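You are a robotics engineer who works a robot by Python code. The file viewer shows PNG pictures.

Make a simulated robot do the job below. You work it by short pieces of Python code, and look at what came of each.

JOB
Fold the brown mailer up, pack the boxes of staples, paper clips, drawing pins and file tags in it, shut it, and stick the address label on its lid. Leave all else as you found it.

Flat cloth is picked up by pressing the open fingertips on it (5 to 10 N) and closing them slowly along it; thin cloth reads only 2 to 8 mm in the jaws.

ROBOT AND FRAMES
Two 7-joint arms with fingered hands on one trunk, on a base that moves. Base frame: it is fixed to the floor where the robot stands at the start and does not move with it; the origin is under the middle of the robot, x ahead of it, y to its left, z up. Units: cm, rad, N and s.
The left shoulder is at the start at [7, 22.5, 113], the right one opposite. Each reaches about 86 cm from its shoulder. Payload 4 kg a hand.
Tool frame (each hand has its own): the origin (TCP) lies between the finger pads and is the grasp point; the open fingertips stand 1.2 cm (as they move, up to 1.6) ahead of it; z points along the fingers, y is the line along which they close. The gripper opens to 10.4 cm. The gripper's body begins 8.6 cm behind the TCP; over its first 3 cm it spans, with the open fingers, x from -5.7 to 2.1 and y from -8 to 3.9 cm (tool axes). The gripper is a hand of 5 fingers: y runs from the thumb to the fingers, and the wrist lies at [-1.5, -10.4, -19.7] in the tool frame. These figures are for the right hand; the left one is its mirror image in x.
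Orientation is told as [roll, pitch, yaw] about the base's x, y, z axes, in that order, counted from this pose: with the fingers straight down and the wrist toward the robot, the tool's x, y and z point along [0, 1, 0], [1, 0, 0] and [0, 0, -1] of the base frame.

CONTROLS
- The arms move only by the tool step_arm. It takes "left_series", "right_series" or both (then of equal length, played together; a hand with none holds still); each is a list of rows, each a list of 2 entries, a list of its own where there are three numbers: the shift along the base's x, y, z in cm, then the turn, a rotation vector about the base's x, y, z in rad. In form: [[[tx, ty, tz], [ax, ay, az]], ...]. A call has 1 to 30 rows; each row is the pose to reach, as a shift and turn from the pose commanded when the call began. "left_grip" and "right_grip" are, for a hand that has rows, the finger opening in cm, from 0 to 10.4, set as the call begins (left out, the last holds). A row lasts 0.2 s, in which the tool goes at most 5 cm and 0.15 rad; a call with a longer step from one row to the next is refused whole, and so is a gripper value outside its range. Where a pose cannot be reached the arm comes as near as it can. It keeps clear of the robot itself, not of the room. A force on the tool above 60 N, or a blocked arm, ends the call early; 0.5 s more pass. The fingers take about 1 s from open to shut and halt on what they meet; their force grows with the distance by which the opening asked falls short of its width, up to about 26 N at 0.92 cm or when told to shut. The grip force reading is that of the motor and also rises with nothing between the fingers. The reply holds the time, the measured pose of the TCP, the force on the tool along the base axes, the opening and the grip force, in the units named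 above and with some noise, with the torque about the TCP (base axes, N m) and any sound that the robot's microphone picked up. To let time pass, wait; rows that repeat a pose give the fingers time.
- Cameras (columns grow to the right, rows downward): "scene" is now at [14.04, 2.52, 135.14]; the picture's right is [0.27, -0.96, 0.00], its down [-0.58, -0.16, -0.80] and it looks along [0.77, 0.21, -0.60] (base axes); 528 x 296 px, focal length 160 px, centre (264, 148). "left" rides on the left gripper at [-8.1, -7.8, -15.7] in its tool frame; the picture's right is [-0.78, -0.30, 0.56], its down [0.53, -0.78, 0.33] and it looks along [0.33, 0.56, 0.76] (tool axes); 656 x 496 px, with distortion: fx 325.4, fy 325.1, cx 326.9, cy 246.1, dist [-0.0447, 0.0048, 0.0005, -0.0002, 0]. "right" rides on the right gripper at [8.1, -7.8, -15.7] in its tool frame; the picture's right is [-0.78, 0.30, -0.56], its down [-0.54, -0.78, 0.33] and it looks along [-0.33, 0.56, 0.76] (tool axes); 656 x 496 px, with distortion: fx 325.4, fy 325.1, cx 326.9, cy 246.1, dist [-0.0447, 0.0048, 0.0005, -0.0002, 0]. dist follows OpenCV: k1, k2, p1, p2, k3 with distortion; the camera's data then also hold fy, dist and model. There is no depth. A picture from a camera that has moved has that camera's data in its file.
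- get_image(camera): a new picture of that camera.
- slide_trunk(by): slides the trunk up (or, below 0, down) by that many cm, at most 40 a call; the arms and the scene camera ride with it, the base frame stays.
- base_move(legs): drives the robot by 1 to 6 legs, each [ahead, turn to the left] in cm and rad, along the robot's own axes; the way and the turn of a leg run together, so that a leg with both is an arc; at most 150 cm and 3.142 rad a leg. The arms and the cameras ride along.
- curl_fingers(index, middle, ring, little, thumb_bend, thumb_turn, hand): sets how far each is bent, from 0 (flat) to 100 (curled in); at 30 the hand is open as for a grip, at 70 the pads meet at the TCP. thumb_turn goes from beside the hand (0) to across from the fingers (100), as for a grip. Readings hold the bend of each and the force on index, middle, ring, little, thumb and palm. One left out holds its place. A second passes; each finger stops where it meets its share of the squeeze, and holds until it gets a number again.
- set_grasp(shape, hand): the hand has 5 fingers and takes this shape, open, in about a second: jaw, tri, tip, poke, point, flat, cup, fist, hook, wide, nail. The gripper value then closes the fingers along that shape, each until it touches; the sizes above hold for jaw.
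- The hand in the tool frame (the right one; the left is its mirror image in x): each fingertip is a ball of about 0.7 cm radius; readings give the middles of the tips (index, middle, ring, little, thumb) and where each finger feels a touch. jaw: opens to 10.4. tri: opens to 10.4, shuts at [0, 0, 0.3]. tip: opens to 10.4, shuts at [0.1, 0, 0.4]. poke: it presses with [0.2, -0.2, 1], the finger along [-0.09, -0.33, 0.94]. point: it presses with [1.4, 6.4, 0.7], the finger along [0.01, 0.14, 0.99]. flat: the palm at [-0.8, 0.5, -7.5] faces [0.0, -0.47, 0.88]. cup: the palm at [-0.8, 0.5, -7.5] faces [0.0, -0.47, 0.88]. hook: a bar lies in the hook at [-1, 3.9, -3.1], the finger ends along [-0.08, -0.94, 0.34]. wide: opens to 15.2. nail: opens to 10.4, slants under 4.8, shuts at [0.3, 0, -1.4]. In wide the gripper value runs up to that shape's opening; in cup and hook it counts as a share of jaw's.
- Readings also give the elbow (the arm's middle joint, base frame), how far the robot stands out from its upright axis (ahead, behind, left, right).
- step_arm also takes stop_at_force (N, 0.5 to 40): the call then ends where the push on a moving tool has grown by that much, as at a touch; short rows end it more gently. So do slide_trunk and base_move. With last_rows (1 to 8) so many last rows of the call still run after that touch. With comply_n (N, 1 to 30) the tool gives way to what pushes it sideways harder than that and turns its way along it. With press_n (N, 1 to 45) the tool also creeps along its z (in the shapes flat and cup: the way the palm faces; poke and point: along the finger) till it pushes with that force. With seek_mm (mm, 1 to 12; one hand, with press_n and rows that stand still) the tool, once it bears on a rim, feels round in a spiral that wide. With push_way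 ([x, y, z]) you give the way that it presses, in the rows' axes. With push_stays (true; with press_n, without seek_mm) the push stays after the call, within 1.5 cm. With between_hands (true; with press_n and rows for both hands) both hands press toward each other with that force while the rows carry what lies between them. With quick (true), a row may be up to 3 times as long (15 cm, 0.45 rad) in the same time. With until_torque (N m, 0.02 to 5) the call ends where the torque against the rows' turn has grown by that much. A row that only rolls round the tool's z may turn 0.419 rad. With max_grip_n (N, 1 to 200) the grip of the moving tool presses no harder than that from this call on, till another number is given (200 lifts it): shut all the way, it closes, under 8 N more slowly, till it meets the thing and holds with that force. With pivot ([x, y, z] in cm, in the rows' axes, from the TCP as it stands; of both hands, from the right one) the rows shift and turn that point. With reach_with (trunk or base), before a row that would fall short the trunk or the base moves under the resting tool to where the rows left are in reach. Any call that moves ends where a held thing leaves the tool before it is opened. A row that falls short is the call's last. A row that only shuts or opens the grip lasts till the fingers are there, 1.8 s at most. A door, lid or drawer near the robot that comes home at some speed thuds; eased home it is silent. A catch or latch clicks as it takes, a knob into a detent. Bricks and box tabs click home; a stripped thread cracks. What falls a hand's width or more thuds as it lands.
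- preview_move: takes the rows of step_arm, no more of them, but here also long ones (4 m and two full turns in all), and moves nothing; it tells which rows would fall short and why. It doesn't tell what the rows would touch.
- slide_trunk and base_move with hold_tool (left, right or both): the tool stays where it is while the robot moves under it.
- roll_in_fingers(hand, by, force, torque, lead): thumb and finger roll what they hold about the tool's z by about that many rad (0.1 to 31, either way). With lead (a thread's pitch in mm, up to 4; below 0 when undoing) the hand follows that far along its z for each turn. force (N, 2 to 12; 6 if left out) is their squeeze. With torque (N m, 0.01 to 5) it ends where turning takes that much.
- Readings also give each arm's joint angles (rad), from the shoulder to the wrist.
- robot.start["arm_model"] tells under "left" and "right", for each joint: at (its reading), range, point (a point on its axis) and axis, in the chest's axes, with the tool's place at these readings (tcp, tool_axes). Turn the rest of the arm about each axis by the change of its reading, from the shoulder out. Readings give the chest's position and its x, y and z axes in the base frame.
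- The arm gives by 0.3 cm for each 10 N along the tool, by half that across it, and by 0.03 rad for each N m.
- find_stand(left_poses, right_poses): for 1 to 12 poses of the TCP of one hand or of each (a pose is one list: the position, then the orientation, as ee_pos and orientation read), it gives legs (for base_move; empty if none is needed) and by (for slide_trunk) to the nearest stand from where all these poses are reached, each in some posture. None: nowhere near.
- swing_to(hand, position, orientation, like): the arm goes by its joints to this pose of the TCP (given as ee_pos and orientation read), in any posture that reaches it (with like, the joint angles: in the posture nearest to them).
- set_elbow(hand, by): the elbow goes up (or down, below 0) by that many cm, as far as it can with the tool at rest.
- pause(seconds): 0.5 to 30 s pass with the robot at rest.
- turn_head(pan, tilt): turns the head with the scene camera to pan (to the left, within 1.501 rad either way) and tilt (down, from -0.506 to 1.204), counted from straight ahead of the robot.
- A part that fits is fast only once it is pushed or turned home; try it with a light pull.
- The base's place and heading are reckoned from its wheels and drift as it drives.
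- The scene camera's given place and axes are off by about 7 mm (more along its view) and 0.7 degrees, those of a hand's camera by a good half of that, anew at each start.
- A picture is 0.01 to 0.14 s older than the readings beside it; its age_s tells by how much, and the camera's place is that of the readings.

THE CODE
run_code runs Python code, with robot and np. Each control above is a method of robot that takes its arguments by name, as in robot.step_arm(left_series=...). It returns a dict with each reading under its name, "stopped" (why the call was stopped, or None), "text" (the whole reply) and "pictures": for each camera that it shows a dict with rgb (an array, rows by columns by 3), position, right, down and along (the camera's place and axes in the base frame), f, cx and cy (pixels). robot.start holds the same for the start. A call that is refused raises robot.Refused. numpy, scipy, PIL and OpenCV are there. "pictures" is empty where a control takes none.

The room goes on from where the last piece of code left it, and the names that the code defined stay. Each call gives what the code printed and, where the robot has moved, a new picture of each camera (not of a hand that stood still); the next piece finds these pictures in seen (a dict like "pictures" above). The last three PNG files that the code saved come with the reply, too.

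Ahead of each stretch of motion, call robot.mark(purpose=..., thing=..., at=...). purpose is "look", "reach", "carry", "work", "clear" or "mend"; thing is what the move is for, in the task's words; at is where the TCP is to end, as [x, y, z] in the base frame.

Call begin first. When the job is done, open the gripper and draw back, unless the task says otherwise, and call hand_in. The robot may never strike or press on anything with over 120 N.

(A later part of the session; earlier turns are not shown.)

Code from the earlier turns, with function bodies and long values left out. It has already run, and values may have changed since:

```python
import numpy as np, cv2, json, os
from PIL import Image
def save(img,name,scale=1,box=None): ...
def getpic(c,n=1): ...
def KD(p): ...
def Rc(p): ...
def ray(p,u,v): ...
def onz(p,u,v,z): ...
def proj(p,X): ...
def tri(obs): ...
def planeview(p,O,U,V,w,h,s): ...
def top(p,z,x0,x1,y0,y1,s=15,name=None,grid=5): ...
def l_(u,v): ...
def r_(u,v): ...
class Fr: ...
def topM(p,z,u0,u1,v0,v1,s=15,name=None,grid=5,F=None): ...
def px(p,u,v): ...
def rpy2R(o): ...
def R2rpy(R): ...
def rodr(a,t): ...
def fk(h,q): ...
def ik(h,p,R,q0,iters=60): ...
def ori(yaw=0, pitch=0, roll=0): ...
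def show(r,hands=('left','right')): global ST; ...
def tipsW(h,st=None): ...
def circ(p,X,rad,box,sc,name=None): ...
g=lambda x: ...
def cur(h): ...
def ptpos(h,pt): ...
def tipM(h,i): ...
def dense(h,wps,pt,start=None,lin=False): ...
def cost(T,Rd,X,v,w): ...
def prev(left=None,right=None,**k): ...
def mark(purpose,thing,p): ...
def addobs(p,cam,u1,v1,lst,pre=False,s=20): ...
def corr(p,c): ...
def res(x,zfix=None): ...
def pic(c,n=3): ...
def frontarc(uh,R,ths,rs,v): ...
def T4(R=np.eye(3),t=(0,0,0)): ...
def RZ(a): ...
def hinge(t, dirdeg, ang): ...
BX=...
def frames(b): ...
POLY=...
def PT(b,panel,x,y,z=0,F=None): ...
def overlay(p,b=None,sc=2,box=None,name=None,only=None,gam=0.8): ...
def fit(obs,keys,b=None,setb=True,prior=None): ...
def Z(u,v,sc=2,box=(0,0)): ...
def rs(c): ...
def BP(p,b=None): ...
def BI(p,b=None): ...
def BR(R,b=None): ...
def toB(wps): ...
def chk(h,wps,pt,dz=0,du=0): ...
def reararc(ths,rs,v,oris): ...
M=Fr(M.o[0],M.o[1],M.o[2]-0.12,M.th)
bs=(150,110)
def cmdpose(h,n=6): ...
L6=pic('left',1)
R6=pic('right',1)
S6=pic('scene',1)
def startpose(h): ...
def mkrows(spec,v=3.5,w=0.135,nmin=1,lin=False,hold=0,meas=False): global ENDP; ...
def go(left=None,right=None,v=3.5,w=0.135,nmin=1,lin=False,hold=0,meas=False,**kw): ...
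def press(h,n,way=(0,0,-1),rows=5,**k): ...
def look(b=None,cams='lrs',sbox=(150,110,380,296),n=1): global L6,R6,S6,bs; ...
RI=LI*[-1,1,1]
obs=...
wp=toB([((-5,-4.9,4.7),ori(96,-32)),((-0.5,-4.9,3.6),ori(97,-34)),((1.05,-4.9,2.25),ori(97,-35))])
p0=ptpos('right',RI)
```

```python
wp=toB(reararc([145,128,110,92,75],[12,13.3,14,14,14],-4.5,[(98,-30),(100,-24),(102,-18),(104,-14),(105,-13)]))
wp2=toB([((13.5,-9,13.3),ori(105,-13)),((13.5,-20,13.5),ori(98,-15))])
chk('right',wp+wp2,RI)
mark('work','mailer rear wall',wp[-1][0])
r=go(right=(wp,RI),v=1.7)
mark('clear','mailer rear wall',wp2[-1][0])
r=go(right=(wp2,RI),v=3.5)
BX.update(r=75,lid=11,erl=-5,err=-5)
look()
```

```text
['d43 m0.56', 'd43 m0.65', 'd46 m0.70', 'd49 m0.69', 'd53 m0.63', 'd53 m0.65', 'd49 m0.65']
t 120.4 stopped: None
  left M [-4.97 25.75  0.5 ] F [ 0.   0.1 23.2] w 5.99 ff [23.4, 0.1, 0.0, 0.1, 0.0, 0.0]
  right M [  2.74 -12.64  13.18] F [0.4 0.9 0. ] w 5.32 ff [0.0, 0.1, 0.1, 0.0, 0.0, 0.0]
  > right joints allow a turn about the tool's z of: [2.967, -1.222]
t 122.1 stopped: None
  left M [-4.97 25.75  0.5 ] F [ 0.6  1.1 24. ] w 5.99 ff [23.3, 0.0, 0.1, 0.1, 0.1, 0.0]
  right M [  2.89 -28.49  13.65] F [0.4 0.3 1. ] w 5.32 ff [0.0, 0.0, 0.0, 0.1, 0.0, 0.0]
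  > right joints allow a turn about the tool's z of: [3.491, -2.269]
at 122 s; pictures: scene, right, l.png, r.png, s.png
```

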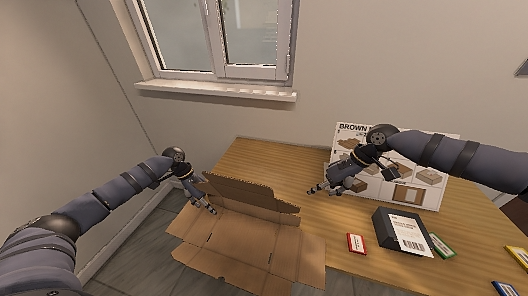

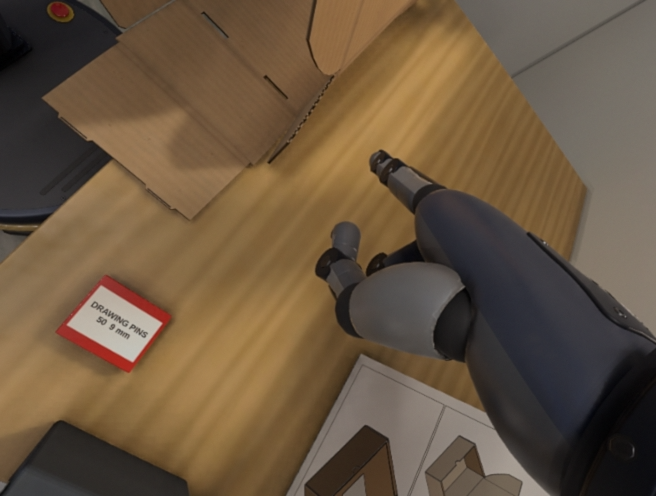

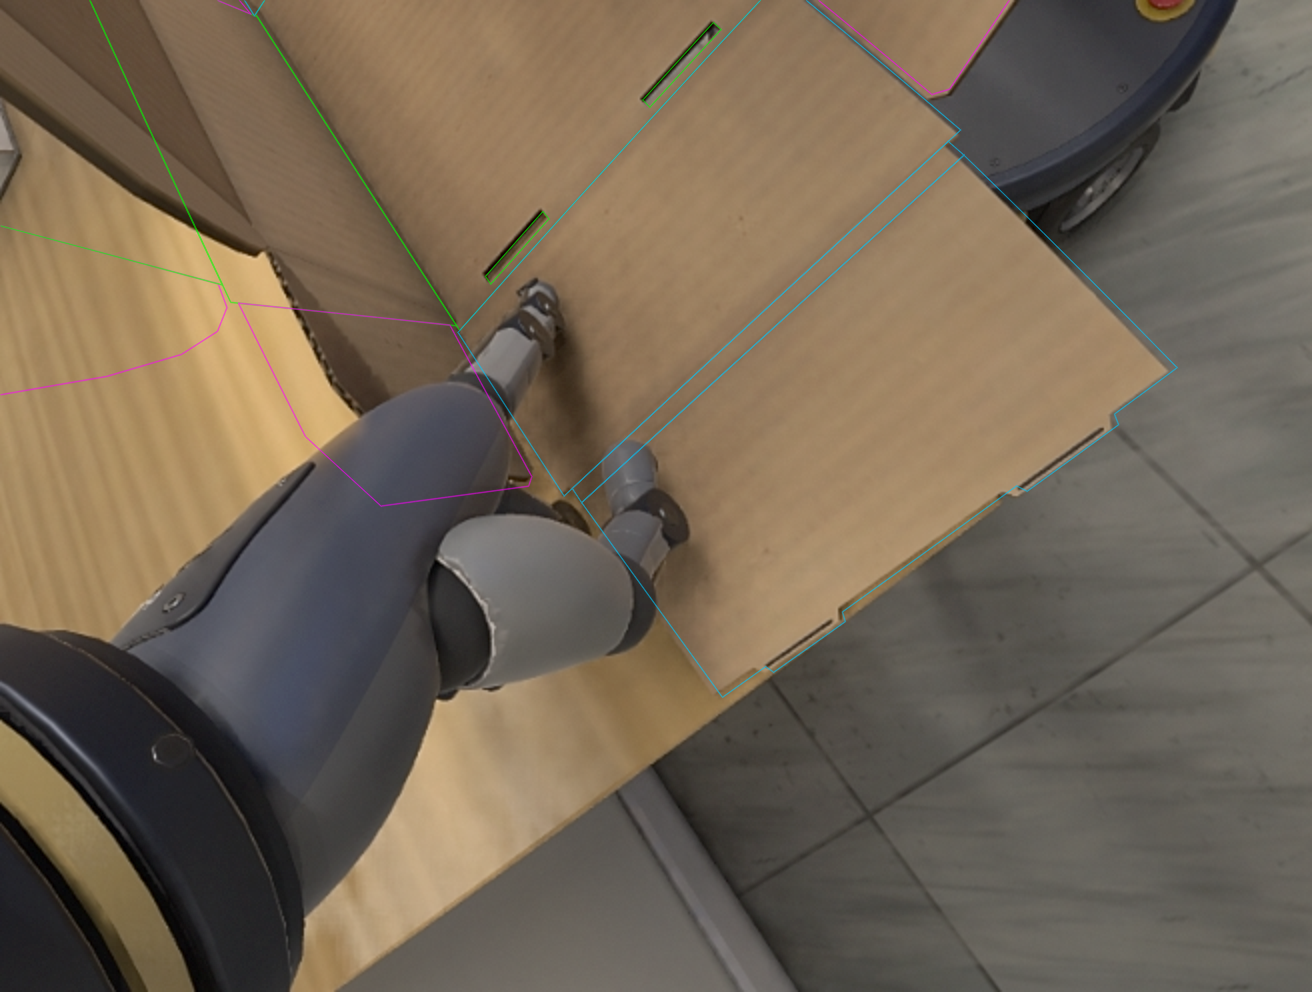

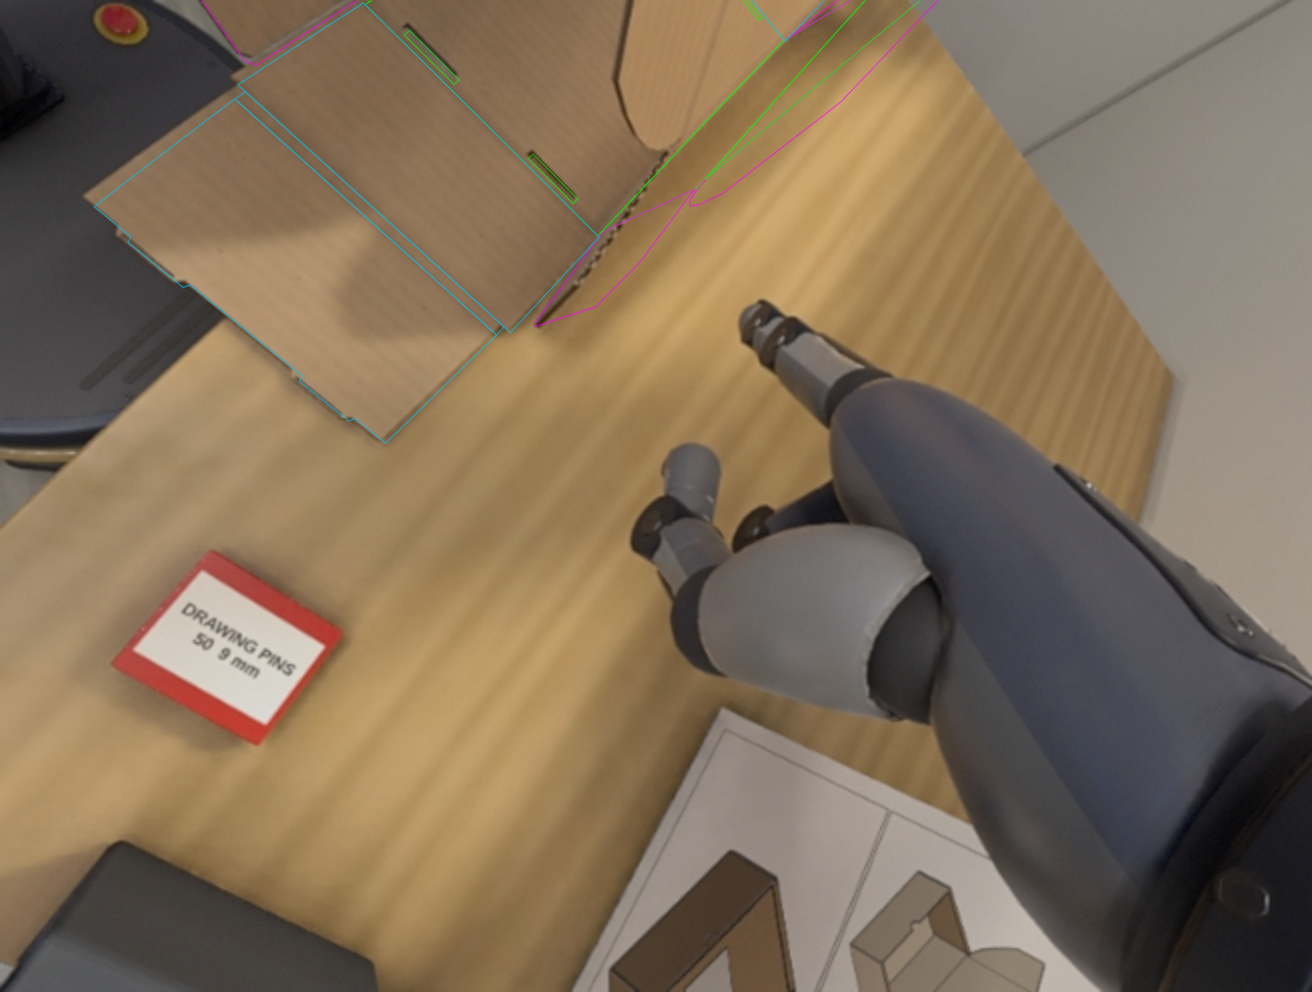

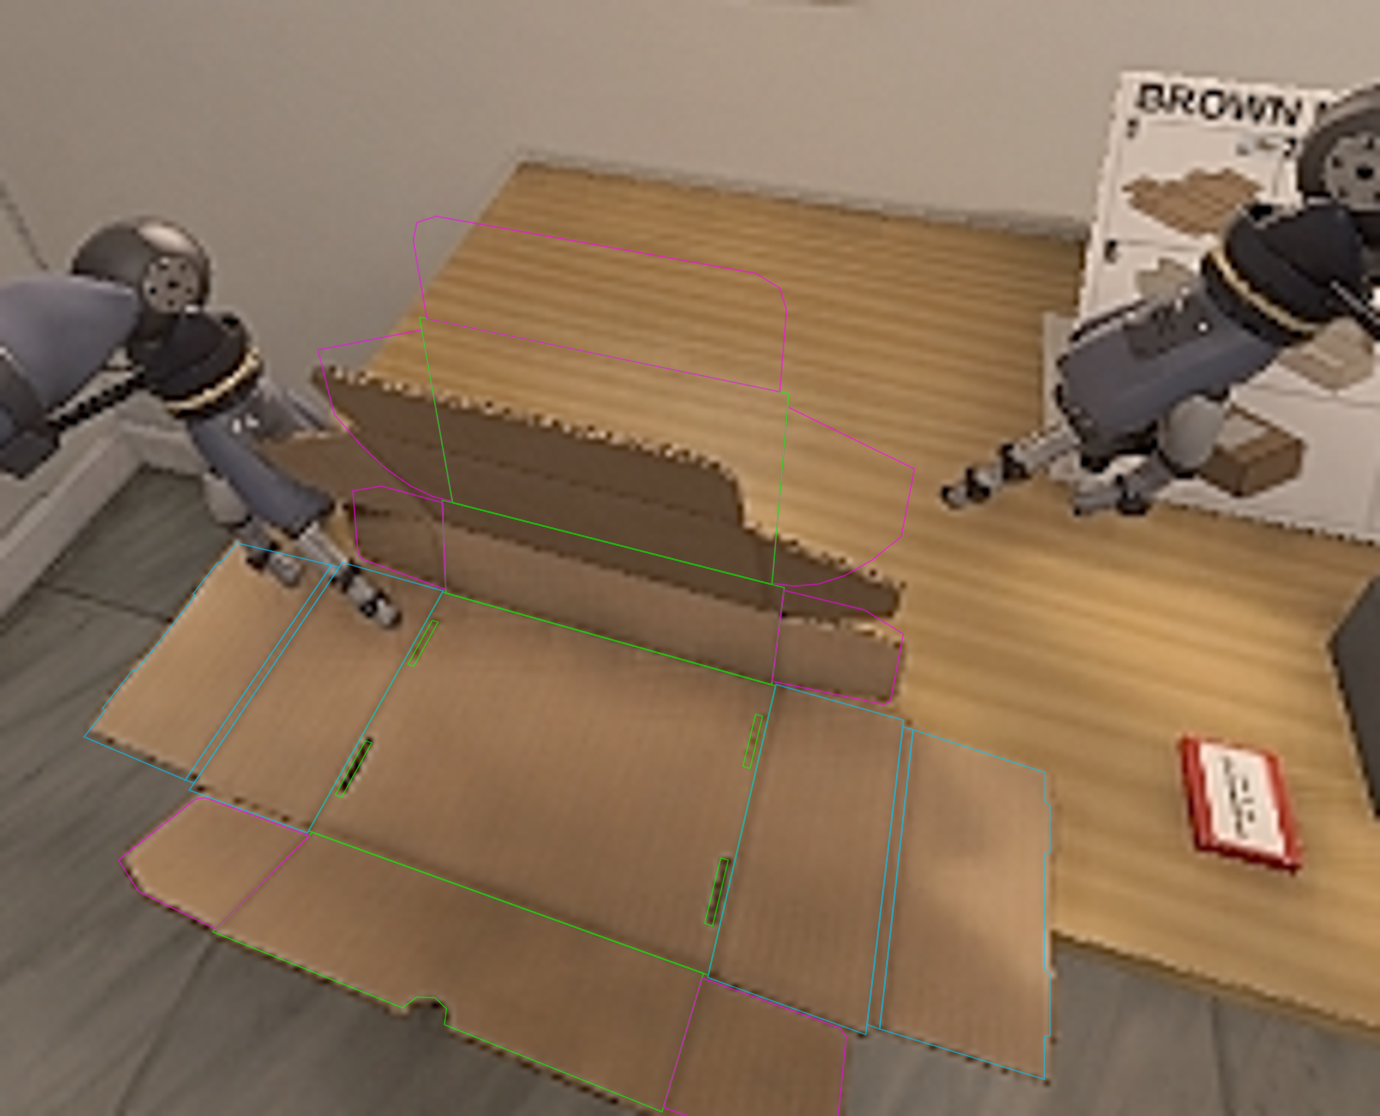

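```python
Rpins1=R6
S=lambda x,y:Z(x,y,6,bs)
obs=[(L6,'r',(7.65,11.2),Z(268,253)),(R6,'r',(7.65,-11.2),Z(668,152)),(R6,'dr',(6.7,6.6),Z(617,78)),(S6,'dr',(6.7,11.73),S(905,585)),(S6,'t',(7,-8.4),S(722,468)),(S6,'t',(7,8.4),S(335,372)),
(R6,'err',(7.15,0.4),Z(538,325)),(R6,'ir',(7.5,7.03),Z(386,441)),(R6,'ir',(7.5,-7.03),Z(85,195)),(L6,'il',(7.5,7.03),Z(1169,370)),(L6,'il',(7.5,-7.03),Z(718,694)),(R6,'base',(2.46,-10.89),Z(531,153)),(R6,'base',(-5.6,-10.89),Z(407,26))]
fit(obs,['r','lid','err','u','v','yaw'])
overlay(R6,name='r.png');overlay(L6,name='l.png');overlay(S6,sc=6,box=bs,name='s.png')
print({k:v for k,v in ST.items() if 'bend' in k or 'curl' in k})
```

```text
{'r': 89.57, 'lid': 19.21, 'err': -8.51, 'u': -12.62, 'v': 1.57, 'yaw': -1.77} res [6.4 1.6 1.2 1.3 5.7 2.6 1.8 3.  3.6 3.  2.  1.5 2.1]
{'left_bend': [0.0, 100.0, 100.0, 100.0, 99.0, 87.0], 'right_bend': [0.0, 100.0, 100.0, 100.0, 99.0, 87.0]}
at 122 s; pictures: r.png, l.png, s.png
```

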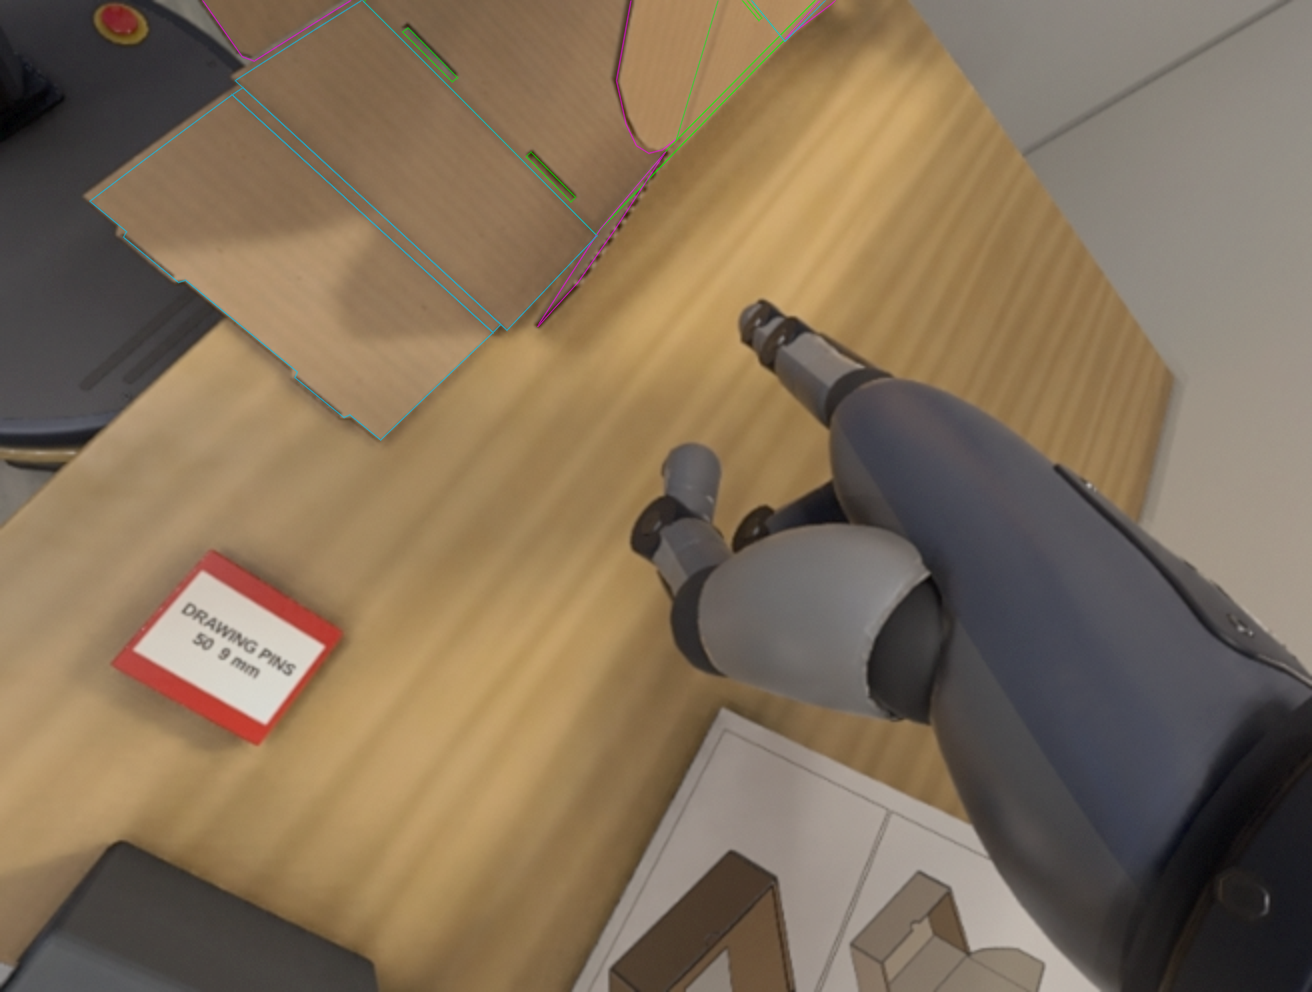

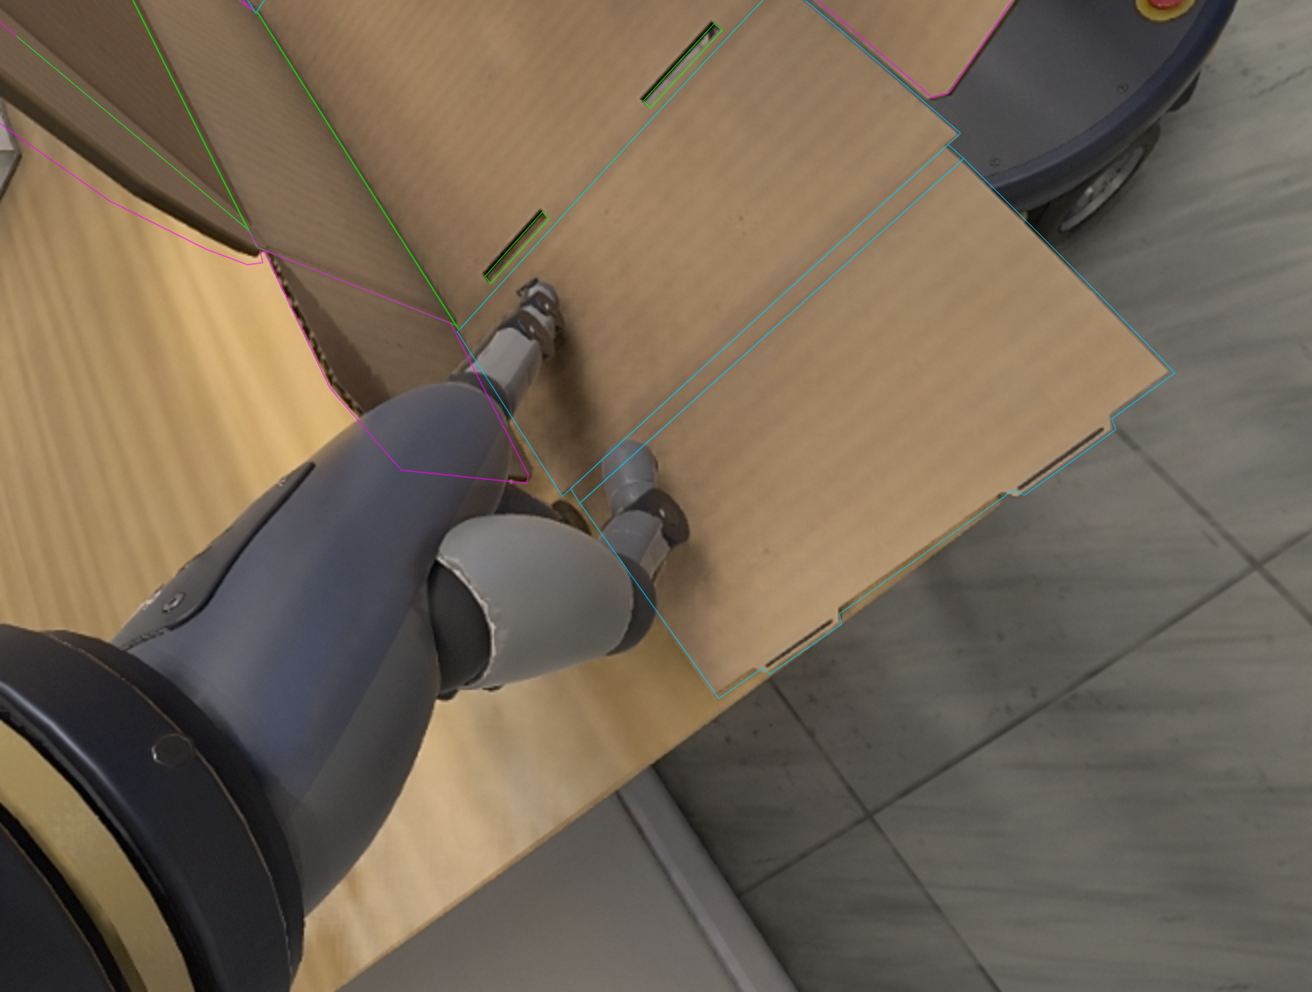

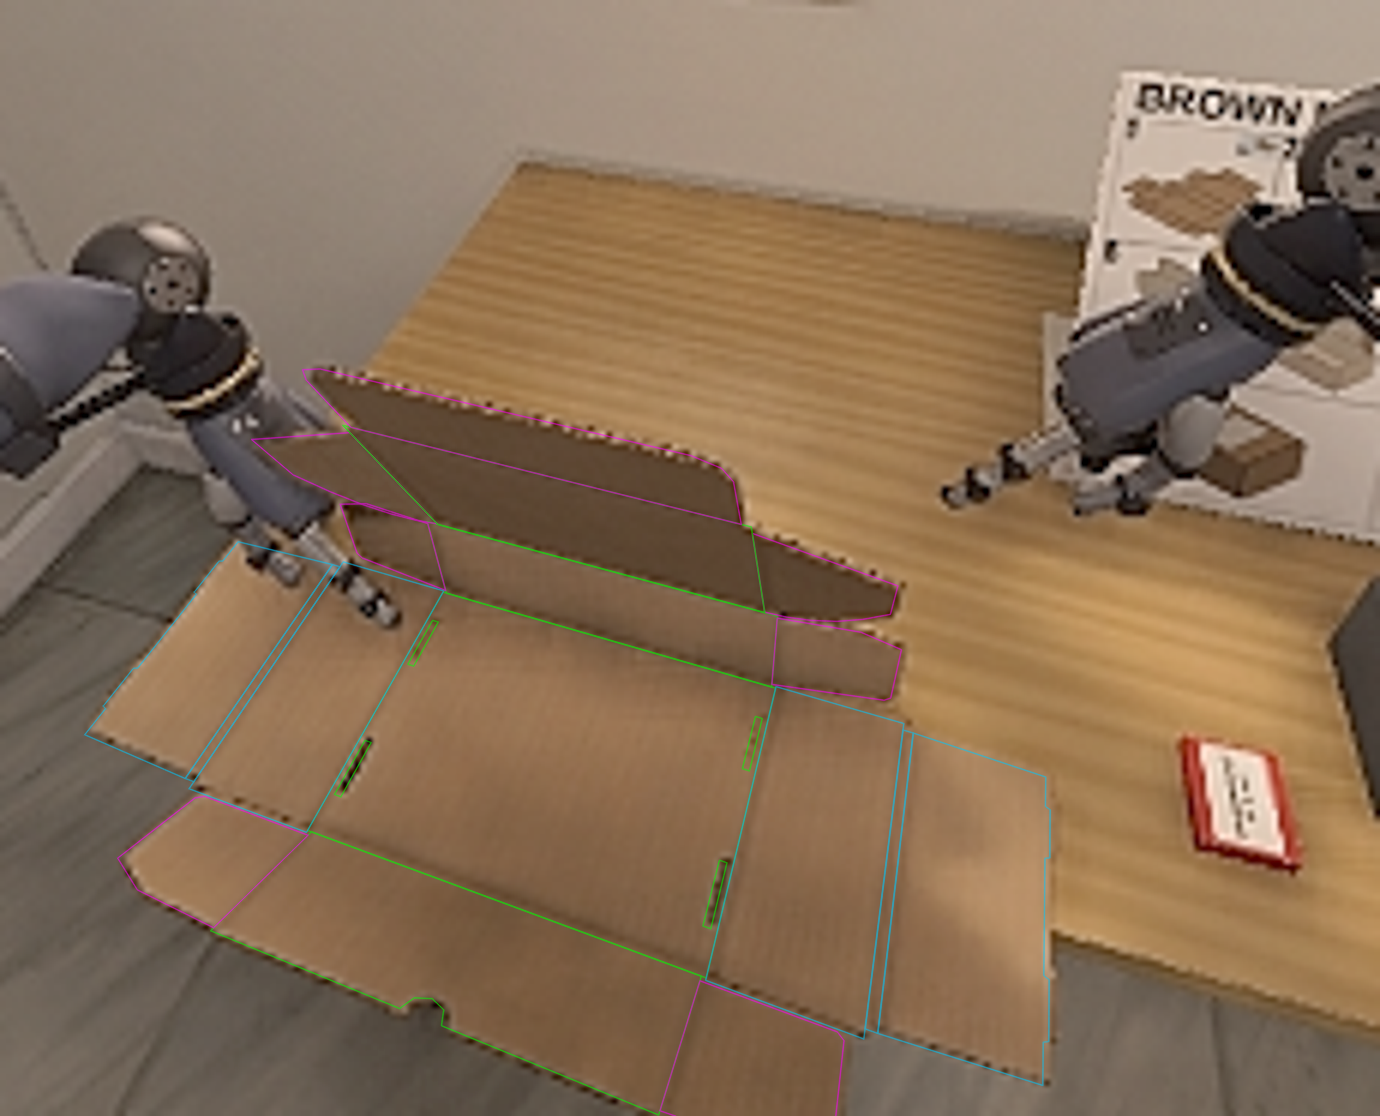

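```python
print(ST['right_fingertips'])
MCP=np.array([(1.0,2.8,-6.2),(-1.0,3.0,-6.1),(-2.95,2.6,-6.4),(-4.7,1.8,-6.9)])
BODY=[('palm',(0.2,1.6,-7.2),1.6,(-0.4,-4.5,-12.5),2.5),('palm',(-4.0,1.0,-7.7),1.6,(-2.8,-4.5,-12.5),2.5),('palm',(-1.8,1.6,-7.2),1.6,(-1.5,-4.5,-12.5),2.6),
 ('wrist',(-1.5,-5.5,-14),3.4,(-1.5,-10.4,-19.7),4.2),('cam',(8.6,-8.6,-16.9),3.0,(1.5,-7,-16.5),1.0)]
def handcaps(shape,op=10.4):
    C=list(BODY)
    if shape=='point':
        C+=[('index',MCP[0],1.1,(1.22,9.65,-2.45),0.72)]
        for m_ in MCP[1:]:
            p=m_+[0,-1.9,3.8];C+=[('fist',m_,1.1,p,0.95),('fist',p,0.95,p+[0,-2.6,-1.2],0.8)]
        C+=[('thumb',(0.6,-3.6,-9.0),2.0,(1.4,-2.6,-4.2),1.3),('thumb',(1.4,-2.6,-4.2),1.1,(1.8,0.5,-2.7),0.9),('thumb',(1.8,0.5,-2.7),0.9,(1.8,3.1,-2.7),0.8)]
    else:
        y=op/2+0.7;f=op/10.4
        for m_,t in zip(MCP,[(0.6,y,0.35),(-1.1,y,0.4),(-2.8,y+0.1,0),(-4.3,y-0.1,-1.6)]):
            t=np.array(t);mid=(m_+t)/2+[0,0.9+0.7*(1-f),-0.2];C+=[('fing',m_,1.1,mid,0.9),('ftip',mid,0.9,t,0.72)]
        t=np.array([0,-y-0.1,0.25]);k=np.array([0.3,-3.4-2.2*f,-4.2]);C+=[('thumb',(0.3,-4,-9.0),2.0,k,1.2),('ttip',k,1.1,t,0.78)]
    return C
def spheres(h,shape,op=10.4):
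    N=[];P=[];Rr=[]
    for n,a,ra,b,rb in handcaps(shape,op):
        a=np.array(a,float);b=np.array(b,float);k=int(np.linalg.norm(a-b)/0.6)+2
        for s in np.linspace(0,1,k): N.append(n);P.append(a+(b-a)*s);Rr.append(ra+(rb-ra)*s)
    P=np.array(P)
    if h=='left': P[:,0]*=-1
    return np.array(N),P,np.array(Rr)
def pdist(X,F,poly):
    Y=(X-F[:3,3])@F[:3,:3];v=np.array(poly,float);a=v;b=np.roll(v,-1,0);d=b-a
    q=Y[:,None,:2]-a;t=np.clip((q*d).sum(-1)/(d*d).sum(-1),0,1);e=np.linalg.norm(q-t[...,None]*d,axis=-1).min(1)
    cr=((a[:,1]>Y[:,None,1])!=(b[:,1]>Y[:,None,1]))&(Y[:,None,0]<d[:,0]*(Y[:,None,1]-a[:,1])/np.where(d[:,1]==0,1e-9,d[:,1])+a[:,0])
    e[cr.sum(1)%2==1]=0
    return np.hypot(e,Y[:,2])-0.09
def clear(h,shape,p,R,pt,b=None,op=10.4,lim=1.2,skip=(),other=None):
    b=b or BX;N,P,Rr=spheres(h,shape,op);X=(P-np.array(pt))@R.T+p;F=frames(b);out={}
    D={k:pdist(X,F[k],POLY[k])-Rr for k in POLY if k not in skip}
    q=np.maximum(np.c_[-14.15-X[:,0],X[:,1]-29.2,X[:,2]],0);D['table']=np.linalg.norm(q,axis=1)-Rr
    if other is not None: D['hand']=(np.linalg.norm(X[:,None]-other[0],axis=-1)-other[1]).min(1)-Rr
    for k,d in D.items():
        for n in set(N):
            m_=d[N==n].min()
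            if m_<lim: out[n+'/'+k]=round(float(m_),1)
    return dict(sorted(out.items(),key=lambda x:x[1]))
def handnow(h,shape,op=10.4,pose=None):
    N,P,Rr=spheres(h,shape,op);p,R=pose or cur(h);return P@R.T+p,Rr
def drawhand(p,im,hs,sc,box):
    for X,Rr in hs:
        W=M.w(X);uv=(proj(p,W)+0.5-np.array(box[:2]))*sc-0.5;z=((W-p['position'])@Rc(p).T)[:,2]
        for c,r_,z_ in list(zip(uv,Rr,z))[::2]:
            if z_>6: cv2.circle(im,tuple(c.astype(int).tolist()),int(r_/z_*p['f']*sc),(255,255,0),1,cv2.LINE_AA)
    return im
im=overlay(S6,sc=6,box=(150,110,400,250),only=[]);Image.fromarray(drawhand(S6,im,[handnow('left','point'),handnow('right','point')],6,(150,110))).save('s.png')
im=overlay(R6,only=[]);X,Rr=handnow('right','point');N,_,_=spheres('right','point');k=~np.isin(N,['cam','wrist','palm']);Image.fromarray(drawhand(R6,im,[(X[k],Rr[k])],2,(0,0))).save('r.png')
```

```text
[[1.19, 9.88, -2.61], [-0.96, -0.74, -5.69], [-2.53, -0.85, -6.27], [-3.74, -0.98, -6.7], [1.78, 3.08, -2.73]]
at 122 s; pictures: s.png, r.png
```

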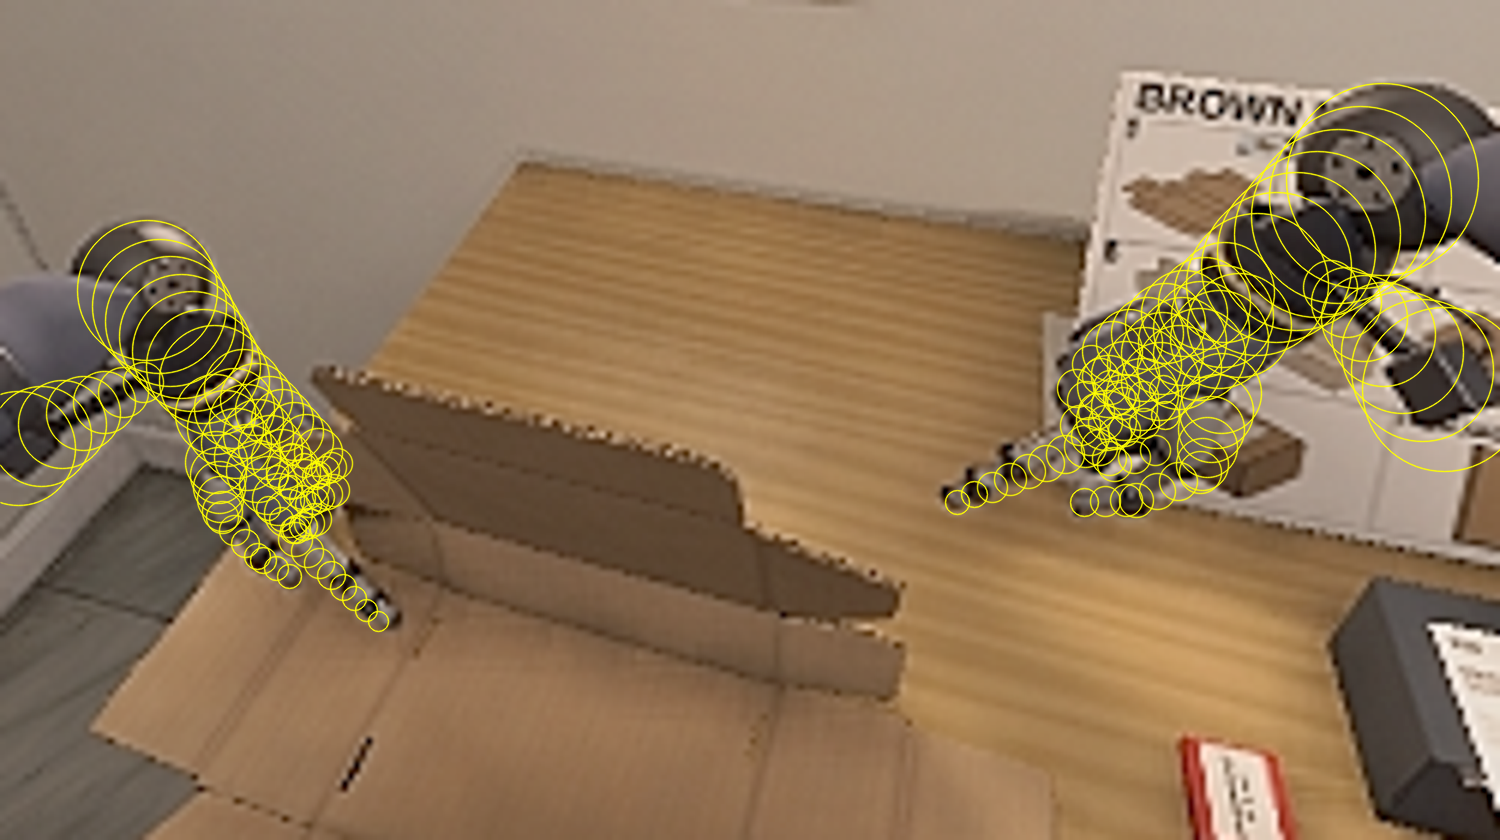

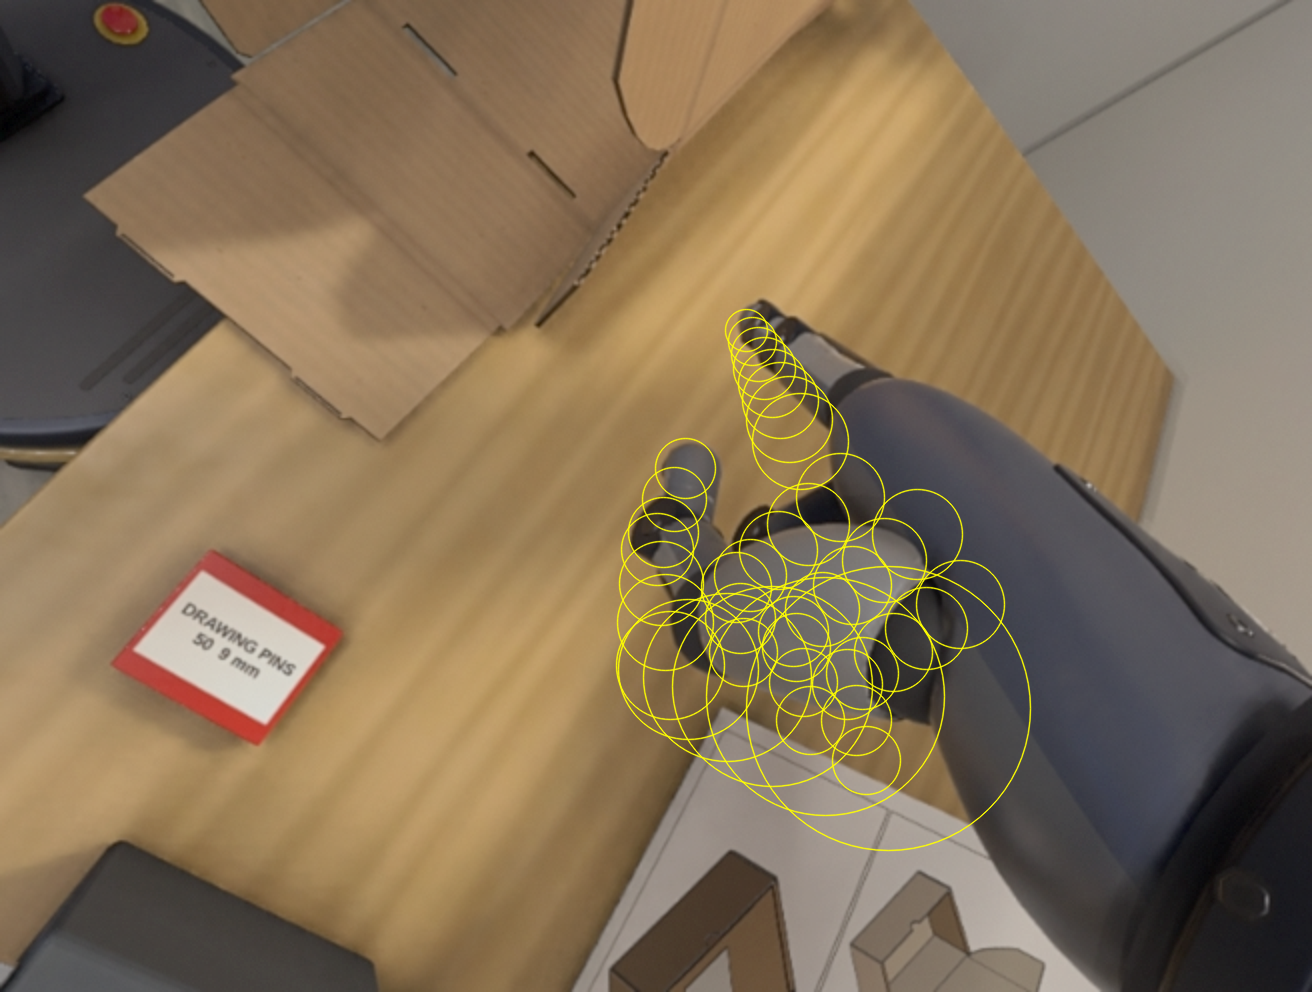

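```python
def toolray(p,h,uv,xp):
    c,R=cur(h);o=M.m(p['position']);X=M.m(onz(p,uv,76.08)) if False else None
    und=cv2.undistortPoints(np.array([[uv]],float),np.array([[p['f'],0,p['cx']],[0,p.get('fy',p['f']),p['cy']],[0,0,1]]),np.array(p['dist']))[0,0]
    d=M.R.T@(Rc(p).T@np.r_[und,1]);o=R.T@(o-c);d=R.T@d
    return o+d*(xp-o[0])/d[0]
for nm,q,x in(('tip',(757,320),1.19),('dip',(783,340),1.15),('base',(858,392),1.0),('mcp',(890,440),0.9),('thumbtip',(692,468),1.78),('thumb ip',(665,530),1.7),('thumb mcp',(715,625),1.6)):
    print(nm,toolray(R6,'right',Z(*q),x).round(1))
```

```text
tip [ 1.2  9.9 -2.9]
dip [ 1.2  7.5 -4.6]
base [ 1.   3.4 -7.8]
mcp [ 0.9  1.6 -8.7]
thumbtip [ 1.8  3.  -3. ]
thumb ip [ 1.7  1.2 -2.5]
thumb mcp [ 1.6 -2.1 -5.7]
at 122 s; pictures: none, as the robot has not moved
```

```python
MCP=np.array([(0.9,2.2,-8.3),(-1.0,2.4,-8.2),(-2.9,2.0,-8.4),(-4.6,1.3,-8.7)])
BODY=[('palm',(0.4,1.8,-8.7),1.7,(-0.4,-4.5,-13),2.5),('palm',(-4.0,1.2,-9),1.7,(-2.8,-4.5,-13),2.5),('palm',(-1.8,1.8,-8.7),1.7,(-1.5,-4.5,-13),2.6),
 ('wrist',(-1.5,-5.5,-14.5),3.2,(-1.5,-10.4,-19.7),3.8),('cam',(8.6,-8.6,-16.9),2.8,(1.5,-7,-16.5),0.6)]
RI=np.array([1.19,9.88,-2.61]);LI=RI*[-1,1,1]
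def handcaps(shape,op=10.4):
    C=list(BODY)
    if shape=='point':
        C+=[('index',MCP[0],1.05,RI,0.72)]
        for m_,t in zip(MCP[1:],[(-0.96,-0.74,-5.69),(-2.53,-0.85,-6.27),(-3.74,-0.98,-6.7)]):
            p=m_+[0.2,0.3,4.5];q=p+[0.1,-2.6,0.5];C+=[('fist',m_,1.1,p,0.95),('fist',p,0.95,q,0.85),('fist',q,0.85,t,0.7)]
        C+=[('thumb',(0.6,-3.6,-9.5),1.9,(1.5,-2.1,-5.5),1.3),('thumb',(1.5,-2.1,-5.5),1.1,(1.7,0.8,-2.4),0.95),('thumb',(1.7,0.8,-2.4),0.95,(1.8,3.1,-2.7),0.8)]
    else:
        y=op/2+0.7;f=op/10.4
        for m_,t in zip(MCP,[(0.6,y,0.35),(-1.1,y,0.4),(-2.8,y+0.1,0),(-4.3,y-0.1,-1.6)]):
            t=np.array(t);mid=(m_+t)/2+[0,1.2+0.7*(1-f),-0.3];C+=[('fing',m_,1.1,mid,0.9),('ftip',mid,0.9,t,0.72)]
        t=np.array([0,-y-0.1,0.25]);k=np.array([0.3,-3.4-2.2*f,-4.2]);C+=[('thumb',(0.3,-4,-9.5),1.9,k,1.2),('ttip',k,1.1,t,0.78)]
    return C
def touch(h,shape,b,panel,xy,R,pt,parts=('index',),side=-1,gap=0,op=10.4):
    # tool point so that the named parts just touch the panel's outer (-z) face
    F=frames(b)[panel];N,P,Rr=spheres(h,shape,op);k=np.isin(N,parts);X0=(P[k]-pt)@R.T
    for d in np.arange(7,-3,-0.02):
        p=(F@[xy[0],xy[1],side*d,1])[:3]
        if (pdist(X0+p,F,POLY[panel])-Rr[k]).min()<=gap: return p
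def plan(h,shape,pt,steps,panel,parts=('index',),b0=None,other=None,op=10.4,side=-1,lim=1.2):
    out=[]
    for upd,xy,o,*g in steps:
        b={**(b0 or BX),**upd};R=BR(ori(*o));p=touch(h,shape,b,panel,xy,R,pt,parts,side,g[0] if g else 0,op)
        c=clear(h,shape,p,R,pt,b,op,other=other,lim=lim);print(upd,BI(p).round(1),c);out.append((p,R))
    return out
oth=handnow('left','point')
# front panel y axis = -v
st=[({'f':33},(6.0,-5),(45,-30),0.8)]+[({'f':t},(6.0,-5),o) for t,o in((45,(45,-30)),(60,(45,-28)),(80,(45,-25)),(100,(45,-25)),(120,(45,-27)),(133,(45,-30)),(143,(45,-30)))]
wf=plan('right','point',RI,st,'f',other=oth)
appr=toB([((6,-24,15),ori(88,-18)),((-8,-19,15),ori(68,-24)),((-16,-5,11),ori(50,-29)),((-16.5,3.5,5),ori(45,-30))])
for p,R in appr: print(clear('right','point',p,R,RI,lim=2.5))
chk('right',appr+wf,RI)
prev(right=(appr+wf[:1],RI),v=4)
```

```text
{'f': 33} [-14.7   5.    0.2] {'index/f': 0.8, 'fist/f': 0.9}
{'f': 45} [-13.3   5.    3. ] {'index/f': -0.0}
{'f': 60} [-11.7   5.    4.7] {'index/f': -0.0}
{'f': 80} [-9.5  5.   5.9] {'index/f': -0.0}
{'f': 100} [-7.4  5.   6.1] {'index/f': -0.0}
{'f': 120} [-5.3  5.   5.7] {'index/f': -0.0}
{'f': 133} [-4.1  5.   5. ] {'index/f': -0.0}
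{'f': 143} [-3.3  5.   4.3] {'index/f': -0.0}
{}
{}
{}
{'index/f': 1.8}
['d38 m0.51', 'd24 m0.02 X2.3', 'd29 m0.18', 'd38 m0.06', 'd41 m0.10', 'd41 m0.10', 'd40 m0.13', 'd39 m0.17', 'd40 m0.20', 'd42 m0.22', 'd44 m0.22', 'd44 m0.23']
16 rows: right hand would fall short: row 7, 8, 9, 10, 11, 12, 13, 14, 15 (row 7: joint 4 at its end (1 is at the shoulder); short by 1.9 cm and 0.035 rad; another posture of the arm reaches the last pose; with reach_with the robot looks for a place from which the rows are in reach)
right fingertips at the last pose, as now bent (base frame): [[25.6, 31.9, 76.4], [24.3, 24.0, 84.3], [25.7, 23.5, 84.9], [26.8, 23.1, 85.3], [22.5, 26.9, 79.8]]
at 122 s; pictures: scene
```

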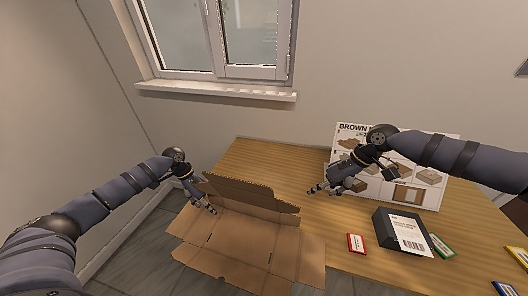

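```python
st=[({'f':33},(7.0,-5),(52,-30),0.7)]+[({'f':t},(r_,-5),o) for t,r_,o in((45,6.7,(52,-30)),(60,6.5,(50,-28)),(80,6.3,(50,-26)),(100,6.2,(50,-26)),(120,6.2,(50,-27)),(133,6.2,(50,-30)),(143,6.2,(50,-30)))]
wf=plan('right','point',RI,st,'f',other=oth)
appr=toB([((8,-22,12),ori(92,-15)),((-1,-15,9.5),ori(80,-18)),((-10,-3,8.5),ori(62,-26)),((-15.6,3.5,6),ori(54,-30))])
def pathclear(h,shape,wps,pt,b=None,lim=1.5,op=10.4,other=None,n=14,start=None):
    T,Rd,X=dense(h,wps,pt,start=start or startpose(h),lin=False);res={}
    c=cost(T,Rd,X,3.5,0.135)
    for s in np.linspace(0,c[-1],n*2)[1:]:
        i=min(np.searchsorted(c,s),len(T)-1)
        for k,v in clear(h,shape,T[i],Rd[i].as_matrix(),(0,0,0),b,op,lim,other=other).items():
            if v<res.get(k,(9,))[0]: res[k]=(v,round(float(s/c[-1]),2))
    print('clearance',res)
pathclear('right','point',appr+wf[:1],RI,lim=2.5)
chk('right',appr+wf,RI)
prev(right=(appr+wf[:1],RI),v=4)
```

```text
{'f': 33} [-15.    5.    1.6] {'index/f': 0.7}
{'f': 45} [-13.5   5.    3.7] {'index/f': -0.0}
{'f': 60} [-11.9   5.    5.1] {'index/f': -0.0}
{'f': 80} [-9.5  5.   6.2] {'index/f': -0.0}
{'f': 100} [-7.4  5.   6.3] {'index/f': -0.0}
{'f': 120} [-5.2  5.   5.9] {'index/f': -0.0}
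{'f': 133} [-4.   5.   5.2] {'index/f': -0.0}
{'f': 143} [-3.2  5.   4.5] {'index/f': -0.0}
clearance {'palm/dr': (2.5, 0.44), 'index/f': (0.9, 0.93), 'fist/f': (1.6, 1.0)}
['d41 m0.63', 'd31 m0.27', 'd32 m0.30', 'd38 m0.12', 'd40 m0.11', 'd40 m0.12', 'd40 m0.14', 'd40 m0.19', 'd41 m0.22', 'd42 m0.24', 'd44 m0.24', 'd44 m0.25']
13 rows: every row is in reach
right fingertips at the last pose, as now bent (base frame): [[25.3, 31.8, 77.7], [24.9, 23.8, 85.6], [26.4, 23.5, 86.2], [27.6, 23.2, 86.6], [22.8, 26.4, 81.1]]
at 122 s; pictures: scene
```

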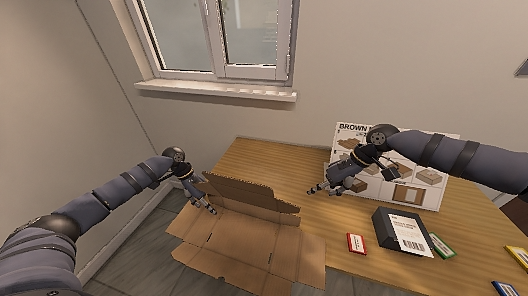

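```python
mark('reach','mailer front wall',wf[0][0])
r=go(right=(appr+wf[:1],RI),v=4)
if not r['stopped']:
    mark('work','mailer front wall',wf[-1][0])
    r=go(right=(wf[1:-1],RI),v=1.6)
    if not r['stopped']: r=go(right=(wf[-1:],RI),v=0.6,stop_at_force=5)
BX.update(f=143,efl=-20,efr=-20)
look(cams='lr');print(BI(tipM('right',0)))
```

```text
t 125.3 stopped: None
  left M [-4.96 25.74  0.49] F [ 1.1  1.1 22.9] w 5.95 ff [23.3, 0.1, 0.0, 0.1, 0.1, 0.0]
  right M [-32.8   -1.34   4.23] F [0.6 0.3 0.3] w 5.32 ff [0.0, 0.1, 0.1, 0.0, 0.1, 0.0]
  > right joints allow a turn about the tool's z of: [0.0, -1.92]
t 127.8 stopped: None
  left M [-4.98 25.73  0.52] F [ 0.7  1.3 23.2] w 5.95 ff [22.9, 0.1, 0.0, 0.0, 0.0, 0.1]
  right M [-22.17  -1.55   7.9 ] F [-2.1 -0.6  2. ] w 5.22 ff [3.0, 0.0, 0.1, 0.0, 0.0, 0.0]
  > right joints allow a turn about the tool's z of: [0.698, -1.92]
t 129.1 stopped: stopped in row 2 (right hand): the force on the tool changed by as much as was asked; the commanded pose now lies on the row's line, as far along as the tool got
  left M [-5.   25.74  0.5 ] F [ 1.8  1.1 22.9] w 5.96 ff [23.0, 0.0, 0.0, 0.0, 0.1, 0.0]
  right M [-21.67  -1.22   7.71] F [-3.4 -0.4  5.3] w 4.76 ff [5.0, 0.0, 0.1, 0.0, 0.1, 0.0]
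  > right joints allow a turn about the tool's z of: [0.698, -1.745]
  > stopped in row 2 (right hand): the force on the tool changed by as much as was asked; the commanded pose now lies on the row's line, as far along as the tool got
[-3.856  4.455  5.081]
at 129 s; pictures: scene, right, l.png, r.png
```

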